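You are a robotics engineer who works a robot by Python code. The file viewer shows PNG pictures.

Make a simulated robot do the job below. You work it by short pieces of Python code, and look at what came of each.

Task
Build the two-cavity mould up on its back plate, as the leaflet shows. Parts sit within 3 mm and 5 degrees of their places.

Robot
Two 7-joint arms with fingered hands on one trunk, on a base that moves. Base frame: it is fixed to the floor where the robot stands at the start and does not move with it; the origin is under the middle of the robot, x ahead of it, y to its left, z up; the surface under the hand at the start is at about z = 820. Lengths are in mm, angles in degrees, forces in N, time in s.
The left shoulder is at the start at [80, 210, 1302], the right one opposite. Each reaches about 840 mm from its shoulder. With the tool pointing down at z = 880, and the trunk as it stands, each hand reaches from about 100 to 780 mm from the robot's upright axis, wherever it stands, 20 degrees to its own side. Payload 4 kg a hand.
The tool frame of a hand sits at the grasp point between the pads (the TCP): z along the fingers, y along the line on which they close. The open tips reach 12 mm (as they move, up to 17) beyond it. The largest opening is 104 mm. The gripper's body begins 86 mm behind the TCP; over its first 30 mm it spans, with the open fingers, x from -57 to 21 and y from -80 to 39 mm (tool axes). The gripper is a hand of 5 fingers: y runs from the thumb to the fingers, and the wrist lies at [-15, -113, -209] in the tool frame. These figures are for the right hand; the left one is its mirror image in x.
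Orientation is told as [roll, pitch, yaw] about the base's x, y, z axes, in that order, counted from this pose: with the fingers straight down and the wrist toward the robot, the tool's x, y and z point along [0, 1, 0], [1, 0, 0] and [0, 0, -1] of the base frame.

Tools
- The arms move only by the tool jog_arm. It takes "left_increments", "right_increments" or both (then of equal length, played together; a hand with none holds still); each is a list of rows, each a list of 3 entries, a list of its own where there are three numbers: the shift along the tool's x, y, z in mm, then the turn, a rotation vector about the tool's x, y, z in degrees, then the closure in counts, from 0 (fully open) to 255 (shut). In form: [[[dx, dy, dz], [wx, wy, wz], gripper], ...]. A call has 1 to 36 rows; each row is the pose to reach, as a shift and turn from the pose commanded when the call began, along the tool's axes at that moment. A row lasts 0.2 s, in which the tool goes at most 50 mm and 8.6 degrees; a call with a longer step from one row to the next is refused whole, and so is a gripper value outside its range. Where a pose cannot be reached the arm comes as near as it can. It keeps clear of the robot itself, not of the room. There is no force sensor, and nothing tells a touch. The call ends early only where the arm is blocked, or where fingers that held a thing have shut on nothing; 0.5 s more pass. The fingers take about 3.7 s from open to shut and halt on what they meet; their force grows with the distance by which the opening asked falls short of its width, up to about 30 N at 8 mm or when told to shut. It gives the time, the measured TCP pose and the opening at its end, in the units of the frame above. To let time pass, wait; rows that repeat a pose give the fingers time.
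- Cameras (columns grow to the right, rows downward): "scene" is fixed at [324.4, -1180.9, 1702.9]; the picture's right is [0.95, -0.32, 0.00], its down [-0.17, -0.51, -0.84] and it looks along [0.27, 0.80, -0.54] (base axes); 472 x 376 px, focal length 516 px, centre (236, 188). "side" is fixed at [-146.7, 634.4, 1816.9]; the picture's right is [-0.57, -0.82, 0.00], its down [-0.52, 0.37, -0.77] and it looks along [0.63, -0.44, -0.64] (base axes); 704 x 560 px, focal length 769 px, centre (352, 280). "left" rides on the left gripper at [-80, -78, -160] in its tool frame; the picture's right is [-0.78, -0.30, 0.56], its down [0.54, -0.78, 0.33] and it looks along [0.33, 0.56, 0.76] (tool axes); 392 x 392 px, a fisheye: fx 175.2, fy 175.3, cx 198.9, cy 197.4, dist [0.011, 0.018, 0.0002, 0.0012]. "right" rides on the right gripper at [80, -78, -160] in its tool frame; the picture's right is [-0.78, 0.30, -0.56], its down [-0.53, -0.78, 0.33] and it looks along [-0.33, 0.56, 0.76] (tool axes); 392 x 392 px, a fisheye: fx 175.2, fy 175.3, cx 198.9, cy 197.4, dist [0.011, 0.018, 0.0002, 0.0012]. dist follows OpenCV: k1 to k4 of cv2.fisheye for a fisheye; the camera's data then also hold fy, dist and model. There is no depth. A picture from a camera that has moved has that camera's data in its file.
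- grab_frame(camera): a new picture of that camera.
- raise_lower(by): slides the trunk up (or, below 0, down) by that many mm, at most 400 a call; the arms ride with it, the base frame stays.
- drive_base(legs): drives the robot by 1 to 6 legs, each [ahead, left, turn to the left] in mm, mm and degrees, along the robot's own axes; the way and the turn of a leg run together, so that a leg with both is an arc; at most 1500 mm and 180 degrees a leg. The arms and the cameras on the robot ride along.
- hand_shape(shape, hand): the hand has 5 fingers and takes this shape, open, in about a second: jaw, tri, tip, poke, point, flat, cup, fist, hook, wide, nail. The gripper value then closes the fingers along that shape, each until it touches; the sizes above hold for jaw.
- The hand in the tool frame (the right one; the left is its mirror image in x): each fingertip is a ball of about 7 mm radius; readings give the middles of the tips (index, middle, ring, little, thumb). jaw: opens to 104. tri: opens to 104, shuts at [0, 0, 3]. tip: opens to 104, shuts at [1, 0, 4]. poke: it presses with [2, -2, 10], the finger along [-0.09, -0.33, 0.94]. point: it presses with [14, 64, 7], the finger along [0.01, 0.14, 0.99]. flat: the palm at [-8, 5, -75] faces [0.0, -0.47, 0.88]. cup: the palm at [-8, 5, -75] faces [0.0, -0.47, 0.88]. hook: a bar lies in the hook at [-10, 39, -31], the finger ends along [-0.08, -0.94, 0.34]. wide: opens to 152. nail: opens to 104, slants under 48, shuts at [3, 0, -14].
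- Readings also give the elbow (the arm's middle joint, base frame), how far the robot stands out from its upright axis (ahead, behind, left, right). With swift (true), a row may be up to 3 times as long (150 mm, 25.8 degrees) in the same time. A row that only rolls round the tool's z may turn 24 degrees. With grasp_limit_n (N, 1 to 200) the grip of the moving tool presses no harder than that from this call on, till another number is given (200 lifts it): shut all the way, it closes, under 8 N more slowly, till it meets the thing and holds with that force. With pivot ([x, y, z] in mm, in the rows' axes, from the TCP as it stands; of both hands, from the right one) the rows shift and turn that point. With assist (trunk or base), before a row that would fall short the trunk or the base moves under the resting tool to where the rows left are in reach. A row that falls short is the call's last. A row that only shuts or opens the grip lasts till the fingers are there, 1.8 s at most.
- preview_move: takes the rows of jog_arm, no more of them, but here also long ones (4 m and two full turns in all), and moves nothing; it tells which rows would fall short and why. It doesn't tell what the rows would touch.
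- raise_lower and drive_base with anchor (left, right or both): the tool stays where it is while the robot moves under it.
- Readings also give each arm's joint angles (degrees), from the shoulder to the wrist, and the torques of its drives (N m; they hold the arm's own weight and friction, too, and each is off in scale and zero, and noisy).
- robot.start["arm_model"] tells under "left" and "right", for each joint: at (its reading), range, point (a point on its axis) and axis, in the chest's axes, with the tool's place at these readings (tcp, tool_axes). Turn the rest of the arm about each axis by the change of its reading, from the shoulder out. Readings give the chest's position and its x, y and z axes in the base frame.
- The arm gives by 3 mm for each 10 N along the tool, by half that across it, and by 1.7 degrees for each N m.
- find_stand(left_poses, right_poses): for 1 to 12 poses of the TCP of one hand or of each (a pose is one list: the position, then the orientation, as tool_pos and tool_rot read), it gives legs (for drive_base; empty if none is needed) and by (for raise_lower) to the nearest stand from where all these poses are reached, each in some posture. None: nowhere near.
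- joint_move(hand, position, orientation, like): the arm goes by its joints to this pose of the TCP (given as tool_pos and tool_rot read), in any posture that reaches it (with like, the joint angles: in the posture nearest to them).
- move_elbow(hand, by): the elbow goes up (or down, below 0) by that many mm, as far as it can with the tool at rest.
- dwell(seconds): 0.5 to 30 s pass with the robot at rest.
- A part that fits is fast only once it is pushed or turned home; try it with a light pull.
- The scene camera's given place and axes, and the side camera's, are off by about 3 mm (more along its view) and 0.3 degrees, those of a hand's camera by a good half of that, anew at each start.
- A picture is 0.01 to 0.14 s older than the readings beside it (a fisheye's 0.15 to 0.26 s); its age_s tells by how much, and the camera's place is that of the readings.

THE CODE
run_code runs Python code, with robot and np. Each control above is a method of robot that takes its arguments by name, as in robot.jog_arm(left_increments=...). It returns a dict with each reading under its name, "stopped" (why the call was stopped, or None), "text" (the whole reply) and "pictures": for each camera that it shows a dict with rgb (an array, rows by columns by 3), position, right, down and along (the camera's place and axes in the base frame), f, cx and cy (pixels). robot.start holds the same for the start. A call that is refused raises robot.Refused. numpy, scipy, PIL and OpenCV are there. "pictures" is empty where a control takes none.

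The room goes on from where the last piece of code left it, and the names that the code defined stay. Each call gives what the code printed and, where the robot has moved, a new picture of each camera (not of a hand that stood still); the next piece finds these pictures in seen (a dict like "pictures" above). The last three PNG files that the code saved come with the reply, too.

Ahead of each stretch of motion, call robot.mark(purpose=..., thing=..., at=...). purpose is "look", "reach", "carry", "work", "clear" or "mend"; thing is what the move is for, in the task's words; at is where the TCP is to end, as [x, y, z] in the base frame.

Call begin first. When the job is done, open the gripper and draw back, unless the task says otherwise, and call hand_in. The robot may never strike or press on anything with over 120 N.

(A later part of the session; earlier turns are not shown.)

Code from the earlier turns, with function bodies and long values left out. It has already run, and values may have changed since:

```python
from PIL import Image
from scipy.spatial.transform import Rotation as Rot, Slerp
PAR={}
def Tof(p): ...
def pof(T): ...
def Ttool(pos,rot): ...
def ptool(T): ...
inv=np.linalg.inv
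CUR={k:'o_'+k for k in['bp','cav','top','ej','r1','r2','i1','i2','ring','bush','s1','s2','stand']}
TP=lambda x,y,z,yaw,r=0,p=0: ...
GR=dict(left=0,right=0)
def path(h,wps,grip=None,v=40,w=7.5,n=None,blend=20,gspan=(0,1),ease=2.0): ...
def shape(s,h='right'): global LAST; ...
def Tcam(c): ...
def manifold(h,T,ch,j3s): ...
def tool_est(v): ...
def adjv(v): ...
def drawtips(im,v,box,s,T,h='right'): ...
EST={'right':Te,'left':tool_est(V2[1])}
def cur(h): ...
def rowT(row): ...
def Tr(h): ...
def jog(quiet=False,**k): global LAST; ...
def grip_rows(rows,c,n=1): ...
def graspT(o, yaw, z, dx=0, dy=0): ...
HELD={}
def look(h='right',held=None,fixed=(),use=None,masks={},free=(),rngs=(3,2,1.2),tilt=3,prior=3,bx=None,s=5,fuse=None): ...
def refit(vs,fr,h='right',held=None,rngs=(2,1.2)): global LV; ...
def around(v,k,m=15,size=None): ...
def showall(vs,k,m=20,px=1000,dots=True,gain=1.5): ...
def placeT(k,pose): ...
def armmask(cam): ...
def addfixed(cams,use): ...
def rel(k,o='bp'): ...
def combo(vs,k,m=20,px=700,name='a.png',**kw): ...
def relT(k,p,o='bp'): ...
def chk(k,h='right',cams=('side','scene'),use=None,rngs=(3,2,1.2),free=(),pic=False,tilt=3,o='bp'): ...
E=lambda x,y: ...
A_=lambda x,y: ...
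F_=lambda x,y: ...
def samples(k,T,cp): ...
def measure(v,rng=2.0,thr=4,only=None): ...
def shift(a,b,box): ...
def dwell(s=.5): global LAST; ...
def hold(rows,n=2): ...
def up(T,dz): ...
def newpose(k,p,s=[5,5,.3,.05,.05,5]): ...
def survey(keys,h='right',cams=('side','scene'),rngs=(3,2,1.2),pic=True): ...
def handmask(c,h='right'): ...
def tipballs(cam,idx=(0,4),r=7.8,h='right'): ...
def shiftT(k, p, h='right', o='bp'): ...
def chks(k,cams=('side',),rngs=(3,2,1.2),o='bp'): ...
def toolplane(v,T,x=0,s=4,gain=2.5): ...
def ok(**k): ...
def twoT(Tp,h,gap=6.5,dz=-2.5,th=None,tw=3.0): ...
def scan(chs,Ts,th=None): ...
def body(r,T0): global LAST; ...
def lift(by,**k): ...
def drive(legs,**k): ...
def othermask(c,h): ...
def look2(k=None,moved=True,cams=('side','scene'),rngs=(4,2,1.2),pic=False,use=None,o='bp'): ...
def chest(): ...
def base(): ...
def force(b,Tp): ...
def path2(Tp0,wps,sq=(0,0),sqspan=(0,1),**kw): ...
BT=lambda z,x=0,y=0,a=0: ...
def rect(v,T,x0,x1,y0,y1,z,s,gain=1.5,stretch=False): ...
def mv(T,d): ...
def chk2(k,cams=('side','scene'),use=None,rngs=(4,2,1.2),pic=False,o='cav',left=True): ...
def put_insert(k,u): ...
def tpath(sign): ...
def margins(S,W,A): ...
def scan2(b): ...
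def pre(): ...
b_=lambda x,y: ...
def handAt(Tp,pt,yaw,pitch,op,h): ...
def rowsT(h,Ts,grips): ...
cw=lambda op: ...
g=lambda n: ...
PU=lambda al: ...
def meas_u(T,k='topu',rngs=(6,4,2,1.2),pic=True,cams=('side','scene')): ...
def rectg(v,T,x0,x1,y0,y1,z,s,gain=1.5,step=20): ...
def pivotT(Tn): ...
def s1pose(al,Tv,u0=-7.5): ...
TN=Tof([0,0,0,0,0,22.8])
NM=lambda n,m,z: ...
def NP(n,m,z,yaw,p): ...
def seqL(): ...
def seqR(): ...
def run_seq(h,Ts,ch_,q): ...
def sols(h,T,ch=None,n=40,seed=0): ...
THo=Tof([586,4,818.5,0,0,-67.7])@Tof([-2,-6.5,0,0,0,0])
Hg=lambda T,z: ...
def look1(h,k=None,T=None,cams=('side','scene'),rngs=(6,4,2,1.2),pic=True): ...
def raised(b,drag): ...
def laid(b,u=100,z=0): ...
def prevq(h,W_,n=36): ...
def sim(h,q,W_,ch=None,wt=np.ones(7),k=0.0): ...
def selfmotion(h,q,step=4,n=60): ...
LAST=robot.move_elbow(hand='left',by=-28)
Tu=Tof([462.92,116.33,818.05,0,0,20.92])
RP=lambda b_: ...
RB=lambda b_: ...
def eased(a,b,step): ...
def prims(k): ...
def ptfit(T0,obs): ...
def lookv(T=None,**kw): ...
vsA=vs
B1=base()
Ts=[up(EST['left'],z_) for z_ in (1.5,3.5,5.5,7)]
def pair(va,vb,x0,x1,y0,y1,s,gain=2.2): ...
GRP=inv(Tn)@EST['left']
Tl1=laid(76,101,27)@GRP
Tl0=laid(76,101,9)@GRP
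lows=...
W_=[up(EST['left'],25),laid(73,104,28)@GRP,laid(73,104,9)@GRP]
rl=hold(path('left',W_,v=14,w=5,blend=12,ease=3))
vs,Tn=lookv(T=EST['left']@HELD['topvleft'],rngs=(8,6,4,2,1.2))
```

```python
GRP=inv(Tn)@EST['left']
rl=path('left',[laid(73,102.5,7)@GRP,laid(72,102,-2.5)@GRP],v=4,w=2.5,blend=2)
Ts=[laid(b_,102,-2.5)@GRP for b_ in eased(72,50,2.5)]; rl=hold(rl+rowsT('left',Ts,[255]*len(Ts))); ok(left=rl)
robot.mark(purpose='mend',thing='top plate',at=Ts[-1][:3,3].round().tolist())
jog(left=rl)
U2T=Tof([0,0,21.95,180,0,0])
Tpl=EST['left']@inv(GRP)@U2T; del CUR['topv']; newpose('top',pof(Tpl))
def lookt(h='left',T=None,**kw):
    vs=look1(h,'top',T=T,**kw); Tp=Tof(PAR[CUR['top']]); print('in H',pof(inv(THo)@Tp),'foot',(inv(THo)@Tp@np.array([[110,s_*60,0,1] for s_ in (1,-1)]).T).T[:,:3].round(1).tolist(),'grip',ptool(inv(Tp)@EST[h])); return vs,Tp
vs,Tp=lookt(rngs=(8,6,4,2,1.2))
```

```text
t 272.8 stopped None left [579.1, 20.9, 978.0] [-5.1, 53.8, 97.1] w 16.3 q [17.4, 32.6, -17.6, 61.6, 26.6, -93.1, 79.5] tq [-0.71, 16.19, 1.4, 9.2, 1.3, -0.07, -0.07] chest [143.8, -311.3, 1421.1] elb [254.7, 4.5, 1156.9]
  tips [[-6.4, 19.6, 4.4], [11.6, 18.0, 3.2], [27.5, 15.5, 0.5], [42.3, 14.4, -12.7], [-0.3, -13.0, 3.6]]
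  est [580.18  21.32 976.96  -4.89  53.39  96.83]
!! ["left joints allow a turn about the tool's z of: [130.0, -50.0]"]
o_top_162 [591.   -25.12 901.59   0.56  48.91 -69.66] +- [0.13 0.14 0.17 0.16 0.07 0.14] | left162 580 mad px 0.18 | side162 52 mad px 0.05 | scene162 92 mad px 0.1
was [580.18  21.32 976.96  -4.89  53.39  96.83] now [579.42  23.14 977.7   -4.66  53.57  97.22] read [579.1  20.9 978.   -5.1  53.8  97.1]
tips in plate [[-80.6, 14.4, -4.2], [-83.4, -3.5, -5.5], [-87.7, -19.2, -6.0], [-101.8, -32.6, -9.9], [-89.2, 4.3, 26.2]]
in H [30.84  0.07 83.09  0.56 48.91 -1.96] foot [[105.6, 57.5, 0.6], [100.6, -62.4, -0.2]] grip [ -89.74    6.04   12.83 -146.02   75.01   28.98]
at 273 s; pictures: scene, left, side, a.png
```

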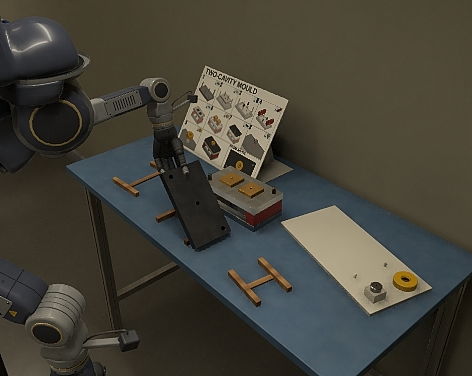

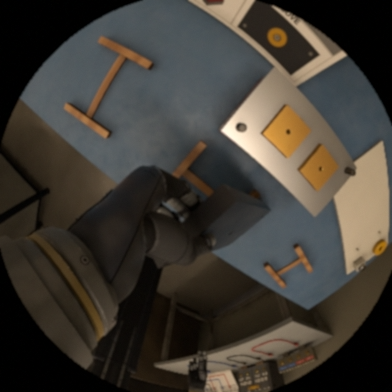

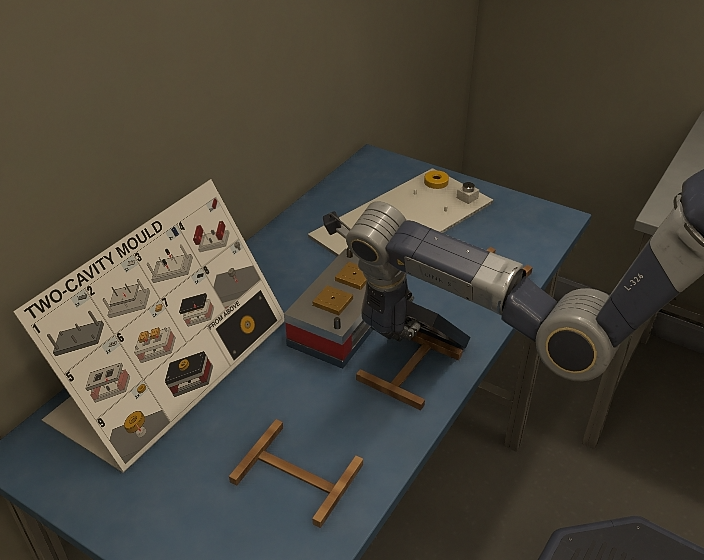

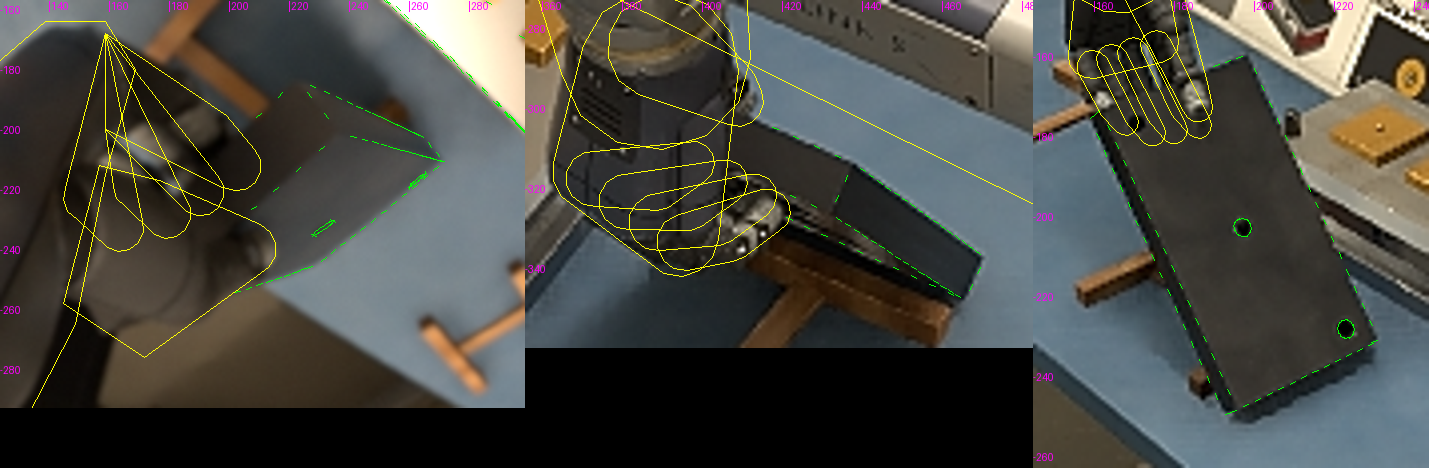

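```python
Fp=(Tp@[110.2,0,0,1])[:3]; yawp=pof(Tp)[5]-.4; TF=Tof([Fp[0],Fp[1],818.3,0,0,yawp]); d0=(inv(THo)@np.r_[Fp,1])[0]-79; b1_=np.degrees(np.arctan2(15.5,d0)); s0=np.hypot(15.5,d0); print(d0,b1_,s0)
def PL(b): return TF@Tof([0,0,0,0,b,0])@Tof([-110.2,0,0,0,0,0]) if b>=b1_ else TF@Tof([-d0,0,15.5,0,b,0])@Tof([-110.2+s0,0,0,0,0,0])
Ra=EST['left'][:3,:3].copy(); Rb=TP(0,0,0,yawp+180,p=55)[:3,:3]; SL=Slerp([0,1],Rot.from_matrix([Ra,Rb]))
def HL(b,uf=None):
    f=np.interp(b,[12,48.9],[1,0]); T=np.eye(4); T[:3,:3]=SL(f).as_matrix(); gam=np.radians(b-36)
    uf=np.interp(b,[0,48.9],[-87,-83.4]) if uf is None else uf
    T[:3,3]=(PL(b)@[uf,-3.5,-5.5,1])[:3]-T[:3,:3]@[11.6,15.6/np.cos(gam)+2,3.2]; return T
print(ptool(HL(48.9)),ptool(EST['left']))
Ts=[HL(b_) for b_ in np.arange(46,-1,-2)]; print(robot.preview_move(left_increments=rowsT('left',Ts,[255]*len(Ts)))['text'].split('\n')[0])
for o_ in sim('left',LAST['left_joint angles'],[HL(b_) for b_ in (35,18,8,0)]): print(o_[0].round(),round(o_[1]),round(o_[2]))
Ts=[EST['left']]*2+[HL(b_) for b_ in eased(48.9,18,2)]; rl=hold(rowsT('left',Ts,[255]*len(Ts))); ok(left=rl)
robot.mark(purpose='mend',thing='top plate',at=HL(0)[:3,3].round().tolist())
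jog(left=rl,grasp_limit_n=12)
vs,Tp=lookt(T=PL(18),rngs=(8,6,4,2,1.2))
```

```text
24.230631659063107 32.6064851197551 28.764101074033086
[580.21  23.42 977.51  -4.66  53.57  97.22] [579.42  23.14 977.7   -4.66  53.57  97.22]
every row is in reach
[ 20.  34. -17.  53.  26. -88.  76.] 23 1
[ 21.  35. -15.  41.  27. -80.  74.] 28 2
[ 20.  37. -15.  32.  28. -74.  72.] 30 2
[ 19.  40. -14.  24.  29. -68.  69.] 22 2
t 277.5 stopped None left [562.4, 74.5, 897.6] [-2.2, 55.0, 106.7] w 19.1 q [21.8, 34.8, -16.5, 42.2, 27.8, -79.3, 73.7] tq [0.08, 14.92, 0.74, 7.33, 0.12, -0.19, 0.22] chest [142.6, -312.5, 1419.8] elb [254.2, 18.9, 1162.9]
  tips [[-5.7, 18.2, 3.6], [11.7, 17.6, 4.7], [28.0, 16.9, 1.5], [42.7, 19.3, -11.4], [0.5, -14.8, 2.9]]
  est [563.25  75.61 897.19  -0.8   54.81 107.83]
!! ["left joints allow a turn about the tool's z of: [100.0, -30.0]"]
o_top_163 [583.82  -2.5  856.32  -0.6   17.83 -69.85] +- [0.13 0.19 0.14 0.17 0.1  0.08] | left163 520 mad px 0.16 | side163 38 mad px 0.1 | scene163 104 mad px 0.1
was [563.25  75.61 897.19  -0.8   54.81 107.83] now [563.11  76.28 896.52  -1.83  54.74 106.74] read [562.4  74.5 897.6  -2.2  55.  106.7]
tips in plate [[-91.4, 14.0, -4.7], [-90.6, -3.4, -5.1], [-93.9, -19.7, -4.1], [-107.3, -34.1, -3.1], [-82.3, 6.4, 26.7]]
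in H [ 7.19  2.02 37.82 -0.6  17.83 -2.15] foot [[113.9, 58.1, 3.5], [109.8, -61.9, 4.7]] grip [-89.51   7.56  13.51  -7.29  72.44 171.55]
at 278 s; pictures: scene, left, side, a.png
```

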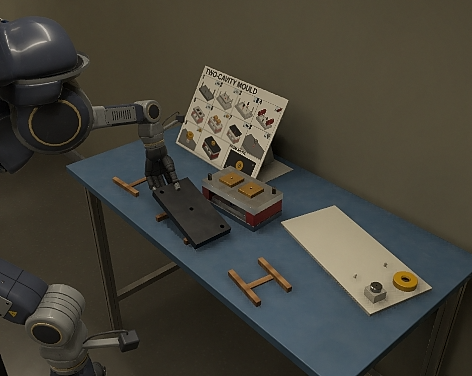

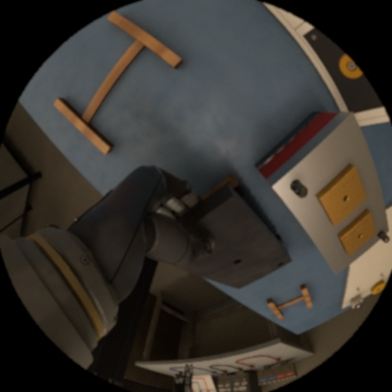

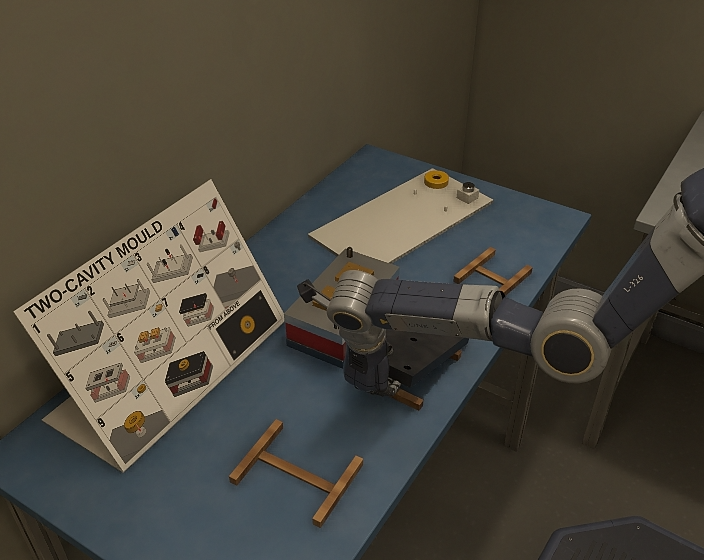

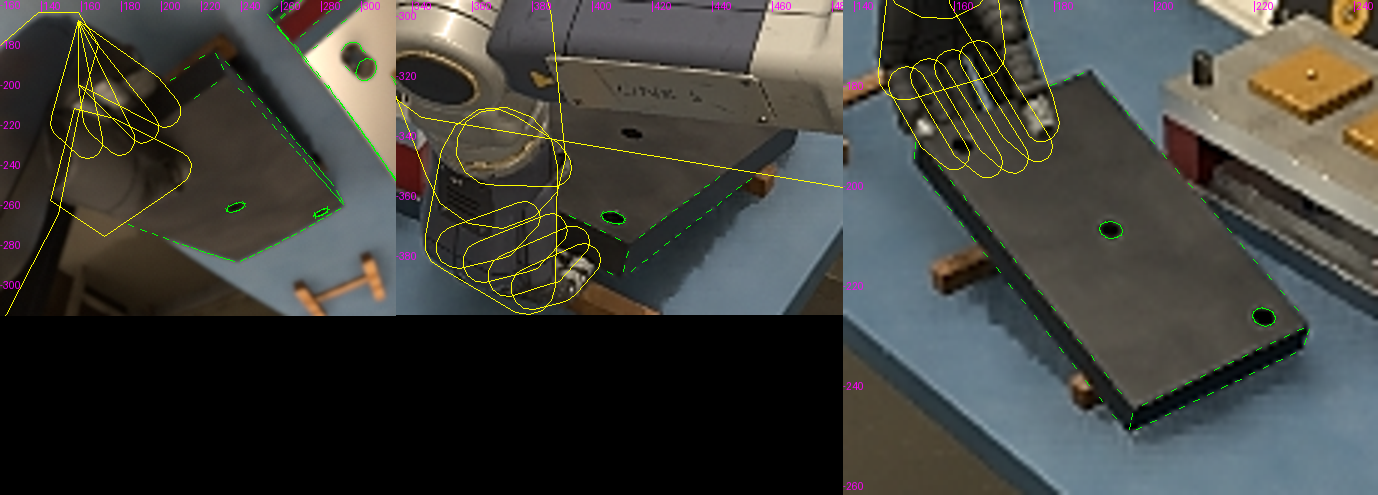

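```python
lift(-70,anchor='left')
vs,Tp=lookt(T=Tp,pic=False)
pv_=THo@Tof([79,0,15.5,0,0,pof(inv(THo)@Tp)[5]]); bn_=pof(Tp)[4]
PL2=lambda b:pv_@Tof([0,0,0,0,b-bn_,0])@inv(pv_)@Tp
def HL2(b):
    T=EST['left'].copy(); T[:3,3]=(PL2(b)@[np.interp(b,[0,bn_],[-93.5,-90.6]),-3.4,-5.1,1])[:3]-T[:3,:3]@[11.7,15.4/np.cos(np.radians(b-35.3))+1.5,4.2]; return T
off_=EST['left'][:3,3]-HL2(bn_)[:3,3]; print(off_)
Ts=[Tof([*off_,0,0,0])@HL2(b_) for b_ in eased(bn_,0.3,2)]; rl=hold(rowsT('left',Ts,[255]*len(Ts))); ok(left=rl); B1=base()
jog(left=rl,grasp_limit_n=8); force(B1,THo)
vs,Tp=lookt(T=PL2(0),rngs=(6,4,2,1.2))
```

```text
left [562.82  76.08 896.92  -1.73  54.64 106.64] [23.9, 34.1, -17.3, 57.1, 27.4, -92.2, 78.8]
right [ 283.85 -564.46  851.87   -0.29   39.81 -113.83] [12.7, -66.4, 26.9, 114.0, 34.3, -54.2, 88.6]
None [143.0, -313.4, 20.2] [143.7, -312.9, 1350.2] []
o_top_164 [583.74  -2.59 856.59  -0.73  17.99 -69.84] +- [0.13 0.19 0.14 0.17 0.1  0.08] | left164 529 mad px 0.17 | side164 27 mad px 0.12 | scene164 102 mad px 0.1
was [562.82  76.08 896.92  -1.73  54.64 106.64] now [562.64  76.03 896.89  -1.86  54.57 106.65] read [562.1  74.3 898.   -2.1  54.9 106.6]
tips in plate [[-91.4, 13.6, -4.8], [-90.7, -3.8, -5.3], [-93.9, -20.1, -4.3], [-107.4, -34.5, -3.4], [-83.1, 6.1, 27.3]]
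in H [ 7.24  1.91 38.09 -0.73 17.99 -2.14] foot [[113.8, 58.0, 3.4], [109.8, -62.0, 4.9]] grip [-89.56   7.11  13.39  -7.86  72.39 170.94]
[-0.55  0.36  0.11]
t 281.8 stopped None left [561.1, 81.0, 852.5] [-1.4, 55.2, 107.3] w 20.1 q [23.3, 35.0, -16.6, 46.5, 27.5, -84.1, 74.5] tq [-1.16, 11.85, -0.29, 4.78, -0.29, -0.14, 0.11] chest [141.8, -312.1, 1350.8] elb [254.4, 23.5, 1093.9]
  tips [[-5.2, 19.6, 4.2], [12.3, 18.2, 5.3], [28.0, 19.8, 1.3], [43.2, 25.0, -12.4], [-0.7, -18.3, 3.1]]
  est [559.91  83.2  848.46  -1.86  54.57 106.65]
!! ["left joints allow a turn about the tool's z of: [110.0, -30.0]"]
left force on hand, plate axes [-1.2  0.1  8.2]
right force on hand, plate axes [ 0.3  0.2 -1.5]
o_top_165 [585.32  -3.73 834.67  -0.     0.79 -69.55] +- [0.14 0.17 0.14 0.16 0.09 0.07] | left165 372 mad px 0.13 | side165 32 mad px 0.07 | scene165 100 mad px 0.1
was [559.91  83.2  848.46  -1.86  54.57 106.65] now [559.89  83.39 849.88  -1.48  54.99 107.1 ] read [561.1  81.  852.5  -1.4  55.2 107.3]
tips in plate [[-98.0, 12.4, -4.5], [-97.0, -5.2, -4.3], [-101.8, -20.7, -3.6], [-116.6, -35.4, -0.4], [-77.8, 6.6, 27.4]]
in H [ 8.89  2.94 16.17 -0.    0.79 -1.85] foot [[120.8, 59.3, 14.6], [116.9, -60.6, 14.6]] grip [-90.71   6.61  13.96  -1.56  55.78 176.58]
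at 282 s; pictures: scene, right, left, side, a.png
```

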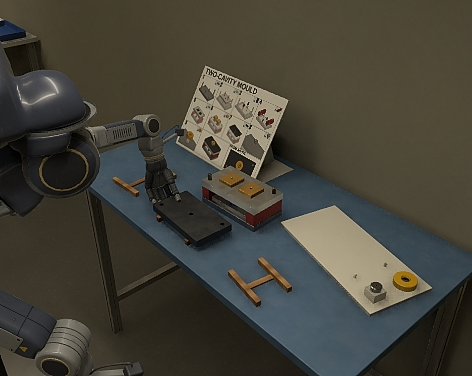

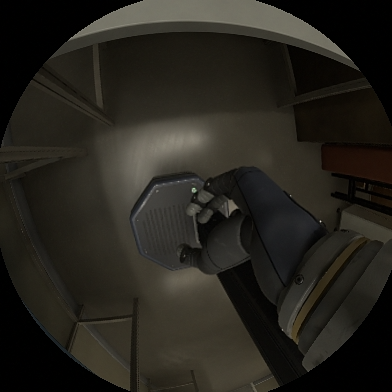

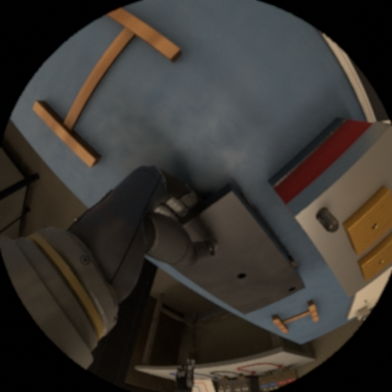

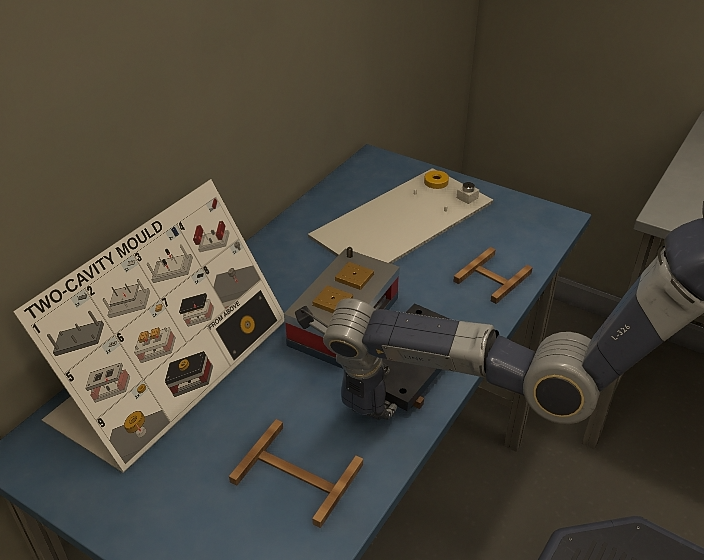

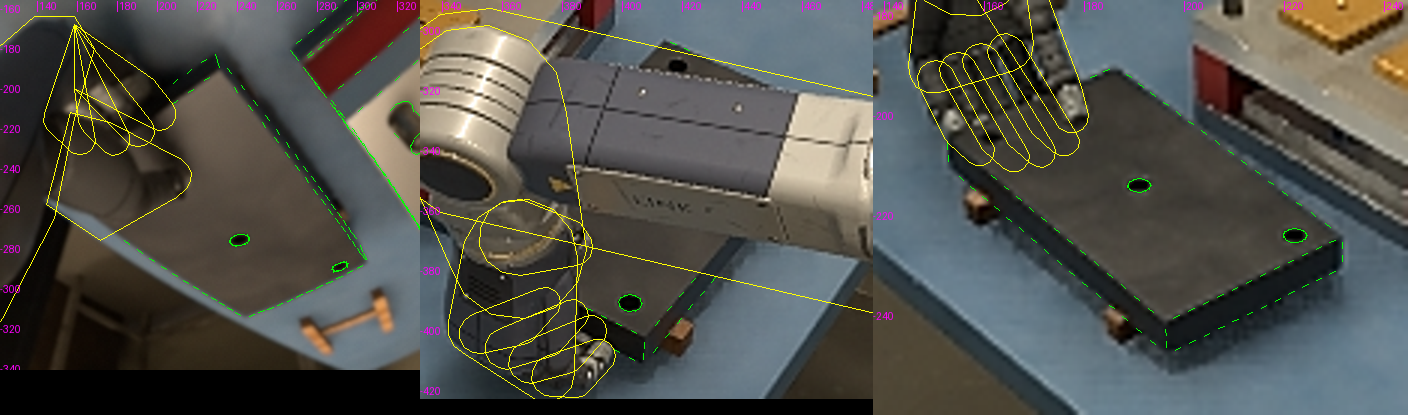

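```python
def zoom(v,x0,x1,y0,y1,s,gain=1.8): return np.array(Image.fromarray(np.clip(v['c']['f32'][y0:y1,x0:x1]*gain,0,255).astype(np.uint8)).resize(((x1-x0)*s,(y1-y0)*s),Image.BICUBIC))
Image.fromarray(np.hstack([zoom(vs[1],335,425,350,430,9),zoom(vs[2],135,195,160,220,12)])).save('/tmp/b.png')
# side view in the plane of the little finger
Tsv=Tp@Tof([0,-36,0,90,0,0])
Image.fromarray(np.hstack([rectg(vs[i_],Tsv,-190,-50,-30,90,0,5,gain=2,step=10) for i_ in (2,1)])).save('/tmp/c.png')
```

```text
at 282 s; pictures: b.png, c.png
```

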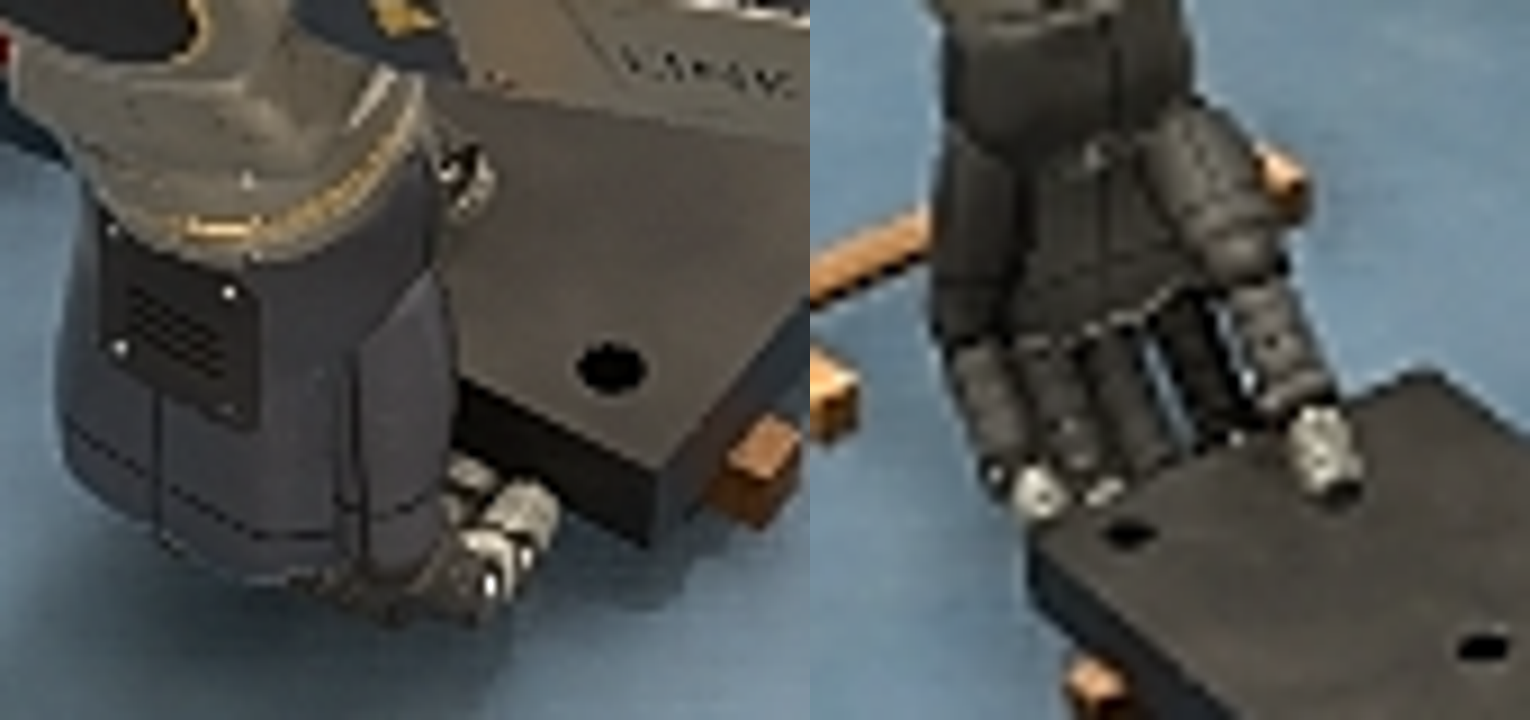

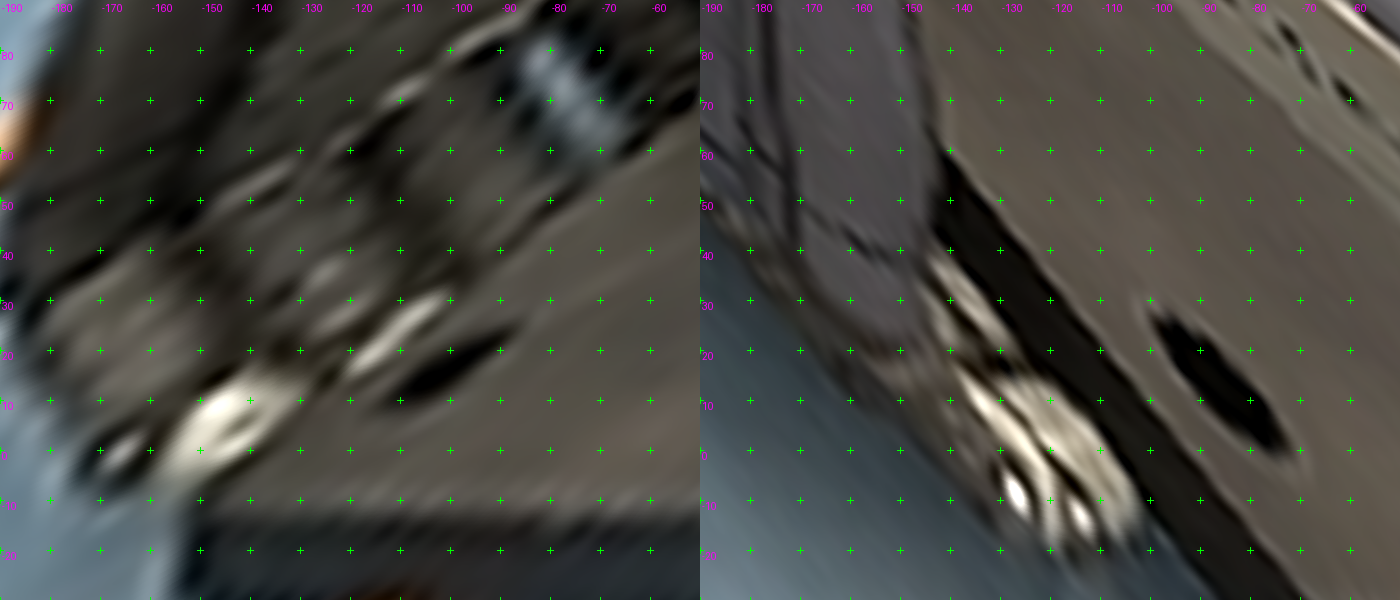

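```python
def forkT(Tp,h,u=100.3,v=-1.5,z=-6.3,pit=45,y=25.5,roll=3.0,out=1.5):
    s=1 if h=='right' else -1
    T=Tof([0,0,0,roll,0,0])@Ttool([0,0,0],[0,pit,(0 if s>0 else 180)+s*out]); T[:3,3]=np.array([s*u,v,z])-T[:3,:3]@[-11.2*s,y,4]
    return Tp@T
Tp0=THo@Tof([8.9,2.9,15.3,0,0,-1.85])
tipsN=lambda h,y:np.array([[6,y,3.7],[-11.2,y,4],[-27.5,y+1,0],[-42,y+2.5,-12],[0,-y,3]])*[1 if h=='right' else -1,1,1]
for h_ in GR: print(h_,(inv(Tp0)@forkT(Tp0,h_)@np.c_[tipsN(h_,25.5),np.ones(5)].T).T[:,:3].round(1).tolist())
Wr=[NP(250,-560,930,-110,42),forkT(Tp0,'right',u=165,z=60),forkT(Tp0,'right',u=132,z=2)]
for o_ in sim('right',LAST['right_joint angles'],Wr+[forkT(Tp0,'right')]): print(o_[0].round(),round(o_[1]),round(o_[2]))
print(prevq('right',Wr+[forkT(Tp0,'right')]))
for o_ in sim('left',LAST['left_joint angles'],[forkT(Tp0,'left')]): print(o_[0].round(),round(o_[1]),round(o_[2]))
```

```text
left [[-100.1, 15.7, -5.2], [-100.3, -1.5, -6.3], [-104.3, -17.8, -5.0], [-114.2, -32.4, 1.6], [-64.7, 6.8, 31.0]]
right [[100.1, 15.7, -5.2], [100.3, -1.5, -6.3], [104.3, -17.8, -5.0], [114.2, -32.4, 1.6], [64.7, 6.8, 31.0]]
[ -4. -26.  15. 125.  11. -99. 100.] 0 2
[-17.  34.   1.  62.   6. -91. 105.] 12 2
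[-21.  36.   0.  48.   6. -79. 107.] 25 2
[-24.  38.  -0.  42.   6. -75. 111.] 37 1
every row is in reach
[ 21.  31. -20.  55.  19. -82.  83.] 31 1
at 282 s; pictures: scene, side
```

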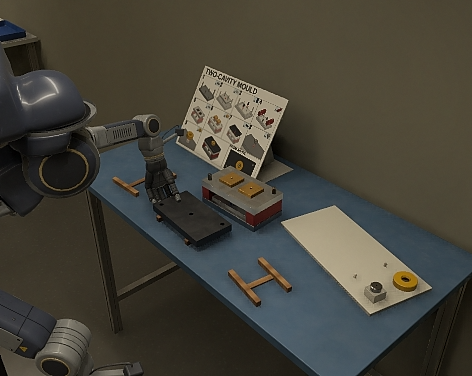

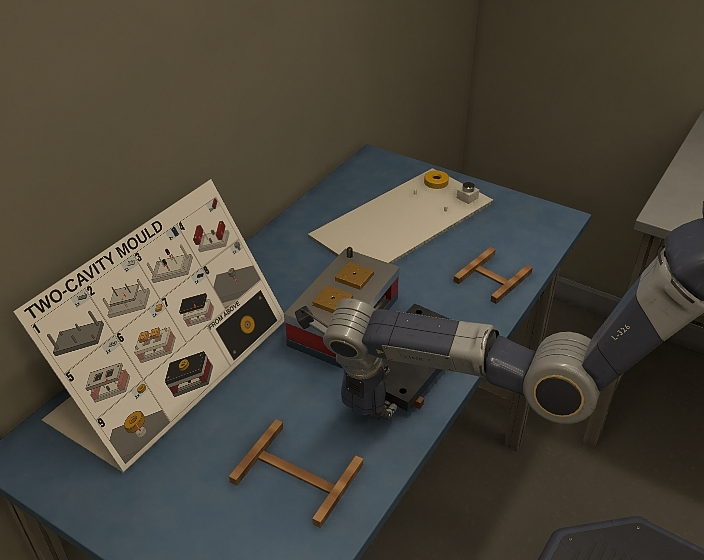

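```python
robot.mark(purpose='reach',thing='top plate',at=forkT(Tp0,'right')[:3,3].round().tolist())
shape('jaw','right')
rr=hold(path('right',Wr,grip=167,v=32,blend=40,gspan=(0,.9)))
rl=path('left',[forkT(Tp0,'left',u=101.3,z=-6.3)],n=8); 
for i_,r_ in enumerate(rl): r_[2]=int(np.interp(i_,[0,5],[192,167]))
rl+= [rl[-1]]*(len(rr)-len(rl)); ok(left=rl,right=rr); B1=base(); jog(left=rl,right=rr,grasp_limit_n=200); force(B1,THo)
newpose('top',pof(Tp0)); vs=look2('top',moved=False,pic=True,rngs=(8,6,4,2,1.2)); Tp=Tof(PAR[CUR['top']]); print(pof(inv(THo)@Tp))
for h_ in GR: print(ptool(EST[h_]),ptool(Tr(h_)))
```

```text
t 282.7 stopped None right [279.4, -563.1, 852.4] [0.1, 39.9, -113.6] w 95.7 q [12.7, -66.4, 26.9, 113.9, 34.3, -54.2, 88.6] tq [-0.39, -7.65, 1.85, 4.45, -0.14, 0.03, -0.07] chest [141.8, -312.2, 1350.7] elb [11.0, -513.2, 1247.1]
  tips [[7.2, 59.1, 3.4], [-11.1, 58.1, 4.3], [-27.6, 52.0, 1.8], [-43.8, 46.9, -14.4], [0.2, -59.8, 2.0]]
t 288.3 stopped None left [563.1, 77.8, 848.8] [-4.3, 44.6, 106.0] w 36.2 q [21.5, 30.5, -20.4, 56.5, 18.2, -83.1, 83.2] tq [-0.6, 11.13, 0.38, 5.43, 0.1, 0.14, 0.08] chest [143.9, -310.4, 1350.3] elb [239.3, 6.9, 1081.0]
  tips [[-6.2, 27.8, 4.0], [11.2, 22.2, 3.4], [28.2, 25.3, 0.2], [43.1, 30.1, -11.6], [-0.5, -24.5, 2.5]]
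  est [562.98  79.51 848.9   -4.23  44.84 105.96]
t 288.3 stopped None right [630.2, -108.5, 860.2] [4.3, 44.7, -65.3] w 36.8 q [-18.1, 34.2, -6.1, 51.6, 9.6, -79.9, 110.5] tq [0.03, 11.68, 0.47, 6.01, 0.02, 0.11, -0.05] chest [143.9, -310.4, 1350.3] elb [408.7, -388.6, 1090.6]
  tips [[6.2, 24.5, 3.8], [-11.1, 25.0, 4.3], [-26.8, 25.7, 0.1], [-41.6, 27.3, -11.7], [-0.8, -25.7, 3.7]]
  est [ 633.67 -110.05  857.2     4.23   44.84  -65.06]
!! ["left joints allow a turn about the tool's z of: [130.0, -40.0]", "right joints allow a turn about the tool's z of: [40.0, -80.0]"]
left force on hand, plate axes [-0.8 -0.9  0. ]
right force on hand, plate axes [ -1.3   0.9 -20.7]
o_top_168 [585.87  -3.39 833.9   -0.    -0.04 -70.01] +- [0.1  0.1  0.12 0.05 0.04 0.05] | left167 319 mad px 0.13 | right167 410 mad px 0.14 | side167 36 mad px 0.09 | scene167 20 mad px 0.12
left tips in plate [[-102.4, 14.3, -7.8], [-99.2, -3.4, -4.4], [-104.0, -20.3, -5.1]]
right tips in plate [[130.2, 13.2, 4.8], [130.8, -4.0, 3.2], [134.7, -19.7, 4.9]]
top rel bp [ -41.64 -159.4    15.6    -0.     -0.04   -5.77]
[ 8.79  3.58 15.4  -0.   -0.04 -2.31]
[562.8   79.28 848.    -4.14  44.44 105.95] [563.1  77.8 848.8  -4.3  44.6 106. ]
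[ 630.71 -110.22  858.34    3.97   44.61  -65.41] [ 630.2 -108.5  860.2    4.3   44.7  -65.3]
at 288 s; pictures: scene, right, left, side, a.png
```

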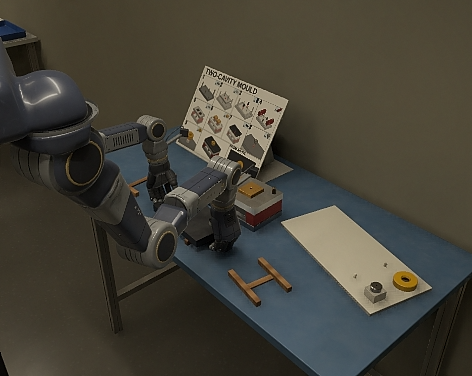

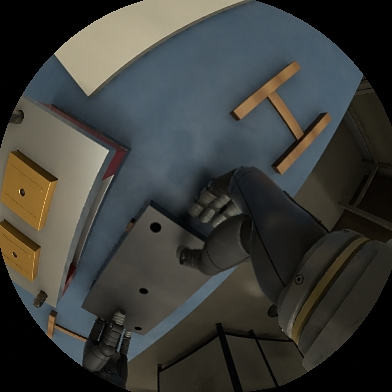

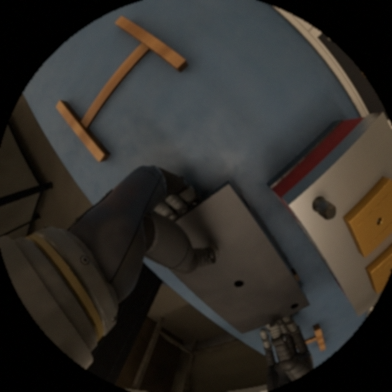

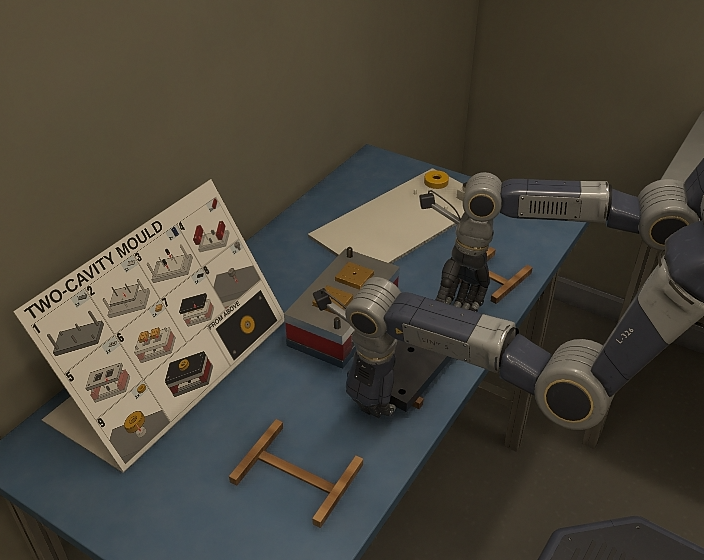

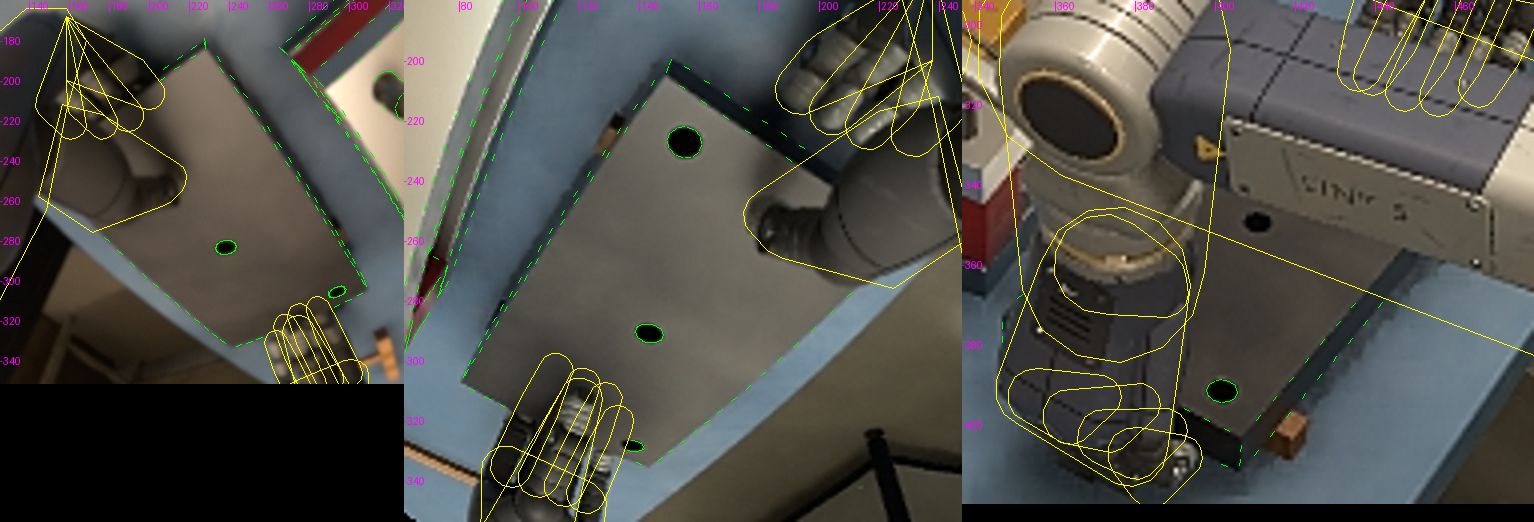

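```python
fr_=lambda u_,z_:forkT(Tp,'right',u=u_,z=z_,v=-2,pit=42,y=26.7,roll=3.3)
Ts=[fr_(128,-1),fr_(124,-5),fr_(120,-6.8),fr_(116,-6.8),fr_(112,-6.8),fr_(108,-6.8),fr_(104.5,-6.7),fr_(102.3,-6.6),fr_(101.3,-6.5)]
rr=hold(rowsT('right',Ts,[158]*len(Ts))); ok(right=rr); B1=base(); jog(right=rr); force(B1,THo)
vs=look2('top',moved=False,pic=True,rngs=(4,2,1.2)); Tp=Tof(PAR[CUR['top']]); print(pof(inv(THo)@Tp))
def tipsall():
    for h in GR: print(h,(inv(Tof(PAR[CUR['top']]))@EST[h]@np.c_[LAST[h+'_fingertips'],np.ones(5)].T).T[3:,:3].round(1).tolist())
tipsall()
```

```text
t 291.0 stopped None right [621.0, -80.0, 849.6] [4.6, 41.8, -65.6] w 39.8 q [-22.9, 38.2, -7.4, 44.1, 7.3, -76.8, 116.4] tq [-1.88, 13.88, 0.21, 6.29, 0.74, 0.71, -0.13] chest [144.0, -310.7, 1350.3] elb [415.4, -371.4, 1102.1]
  tips [[5.8, 29.2, 3.8], [-10.9, 26.3, 4.7], [-26.6, 28.0, -0.5], [-42.2, 29.9, -13.5], [-0.2, -28.4, 3.5]]
  est [621.61 -79.6  848.88   4.42  41.79 -65.55]
!! ["right joints allow a turn about the tool's z of: [30.0, -80.0]"]
left force on hand, plate axes [-0.7  0.1  0.2]
right force on hand, plate axes [ 3.6 -0.8 -0.2]
o_top_170 [585.79  -3.18 834.02  -0.    -0.05 -70.01] +- [0.1  0.1  0.13 0.05 0.04 0.05] | left169 313 mad px 0.12 | right169 343 mad px 0.15 | side169 38 mad px 0.07 | scene169 19 mad px 0.12
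left tips in plate [[-102.2, 14.3, -7.8], [-99.0, -3.4, -4.3], [-104.1, -20.1, -5.2]]
right tips in plate [[103.9, 15.2, -7.5], [101.6, -1.6, -7.2], [106.7, -17.3, -5.4]]
top rel bp [ -41.86 -159.38   15.72   -0.     -0.05   -5.77]
[ 8.57  3.58 15.52 -0.   -0.05 -2.31]
left [[-117.8, -35.6, -0.6], [-66.8, 5.3, 28.8]]
right [[117.2, -33.1, 2.2], [61.4, 5.9, 30.7]]
at 291 s; pictures: scene, right, side, a.png
```

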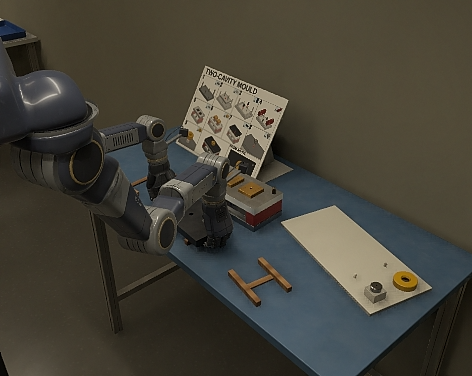

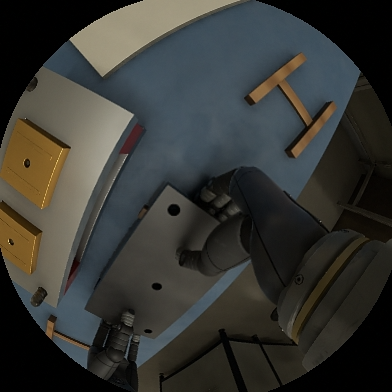

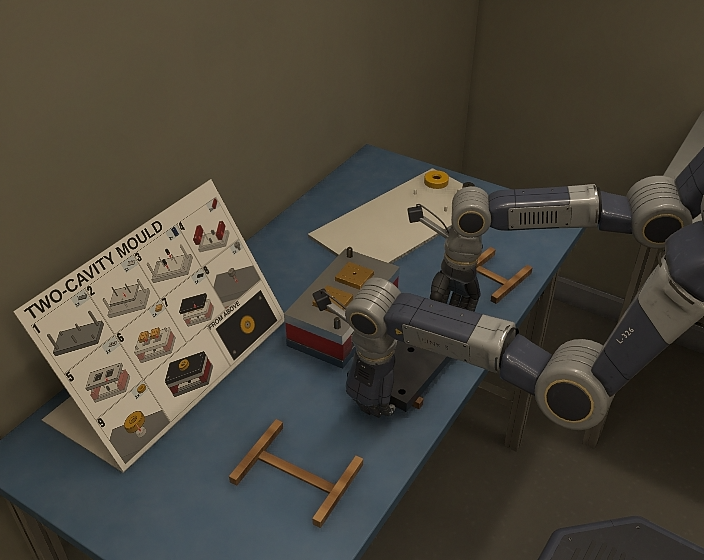

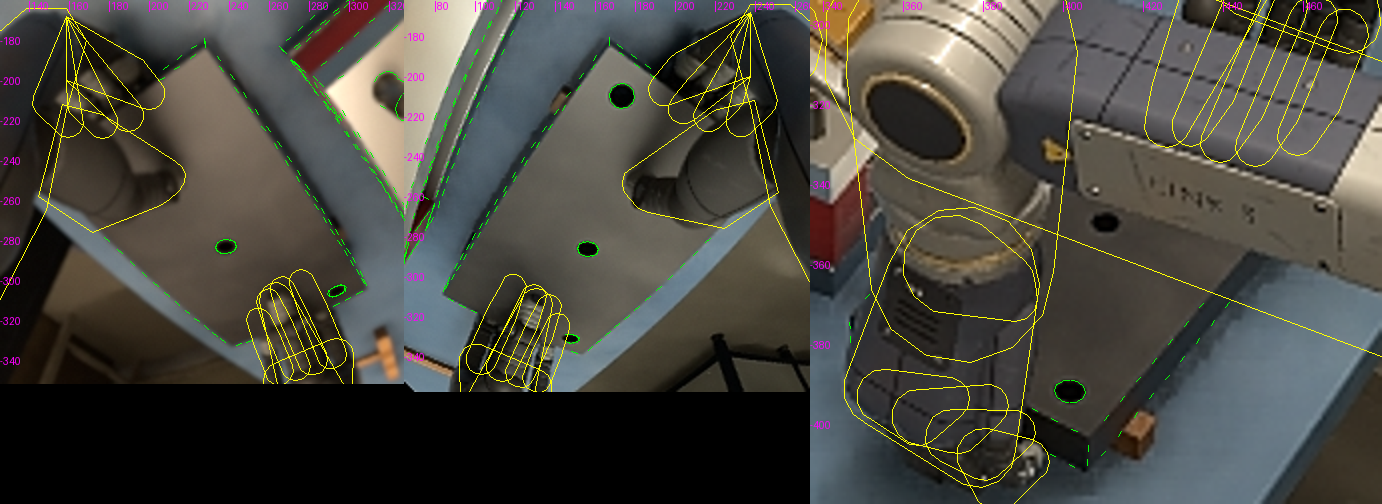

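```python
robot.mark(purpose='carry',thing='top plate',at=forkT(BT(95),'right')[:3,3].round().tolist())
rows_=path2(Tp,[up(Tp,17)],sq=(.7,1.2),v=4); ok(**rows_); B1=base(); jog(**rows_); force(B1,THo)
for h_ in GR: HELD['top'+h_]=inv(EST[h_])@up(Tp,12)
vs=look2('top',moved=True,pic=True,rngs=(8,6,4,2,1.2)); Tp=Tof(PAR[CUR['top']]); print(pof(inv(THo)@Tp)); tipsall()
```

```text
t 293.3 stopped None left [563.9, 79.0, 862.5] [-4.3, 45.2, 106.2] w 37.2 q [22.0, 30.2, -20.0, 59.4, 18.4, -85.7, 83.3] tq [-1.99, 13.93, 0.44, 8.36, 1.03, 0.14, 0.08] chest [144.8, -310.2, 1349.4] elb [238.9, 7.3, 1081.0]
  tips [[-6.6, 30.5, 4.6], [11.4, 25.3, 3.7], [27.0, 27.8, 1.4], [42.5, 33.8, -12.7], [-0.9, -25.0, 3.1]]
  est [562.99  78.66 865.23  -4.25  44.71 105.87]
t 293.3 stopped None right [620.6, -76.9, 863.2] [4.3, 41.9, -65.7] w 40.0 q [-22.9, 37.7, -7.2, 47.7, 7.4, -79.7, 116.7] tq [-2.04, 16.81, 0.27, 8.38, 0.85, 0.65, -0.14] chest [144.8, -310.2, 1349.4] elb [411.0, -369.9, 1102.4]
  tips [[5.8, 25.9, 3.7], [-10.9, 27.0, 4.6], [-27.2, 27.6, 0.5], [-42.2, 29.9, -13.5], [-0.2, -28.4, 3.5]]
  est [621.59 -79.2  865.52   4.31  41.74 -65.63]
!! ["left joints allow a turn about the tool's z of: [130.0, -50.0]", "right joints allow a turn about the tool's z of: [40.0, -80.0]"]
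left force on hand, plate axes [-1.9  0.3 -8.9]
right force on hand, plate axes [-0.1  1.  -7. ]
o_top_171 [584.65  -1.07 846.03   2.38  -1.07 -70.17] +- [0.11 0.11 0.15 0.15 0.09 0.05] | left171 354 mad px 0.15 | right171 371 mad px 0.19 | side171 36 mad px 0.11 | scene171 19 mad px 0.11
left tips in plate [[-101.9, 14.4, -8.6], [-99.1, -3.7, -4.5], [-102.8, -19.2, -4.8]]
right tips in plate [[102.0, 14.8, -6.5], [102.7, -1.9, -8.1], [106.3, -18.1, -5.7]]
top rel bp [ -44.26 -159.5    27.74    2.37   -1.07   -5.94]
[ 6.18  3.32 27.53  2.38 -1.07 -2.47]
left [[-117.2, -34.5, 1.1], [-63.2, 7.7, 31.0]]
right [[118.0, -32.9, 2.7], [62.7, 7.3, 30.7]]
at 293 s; pictures: scene, right, left, side, a.png
```

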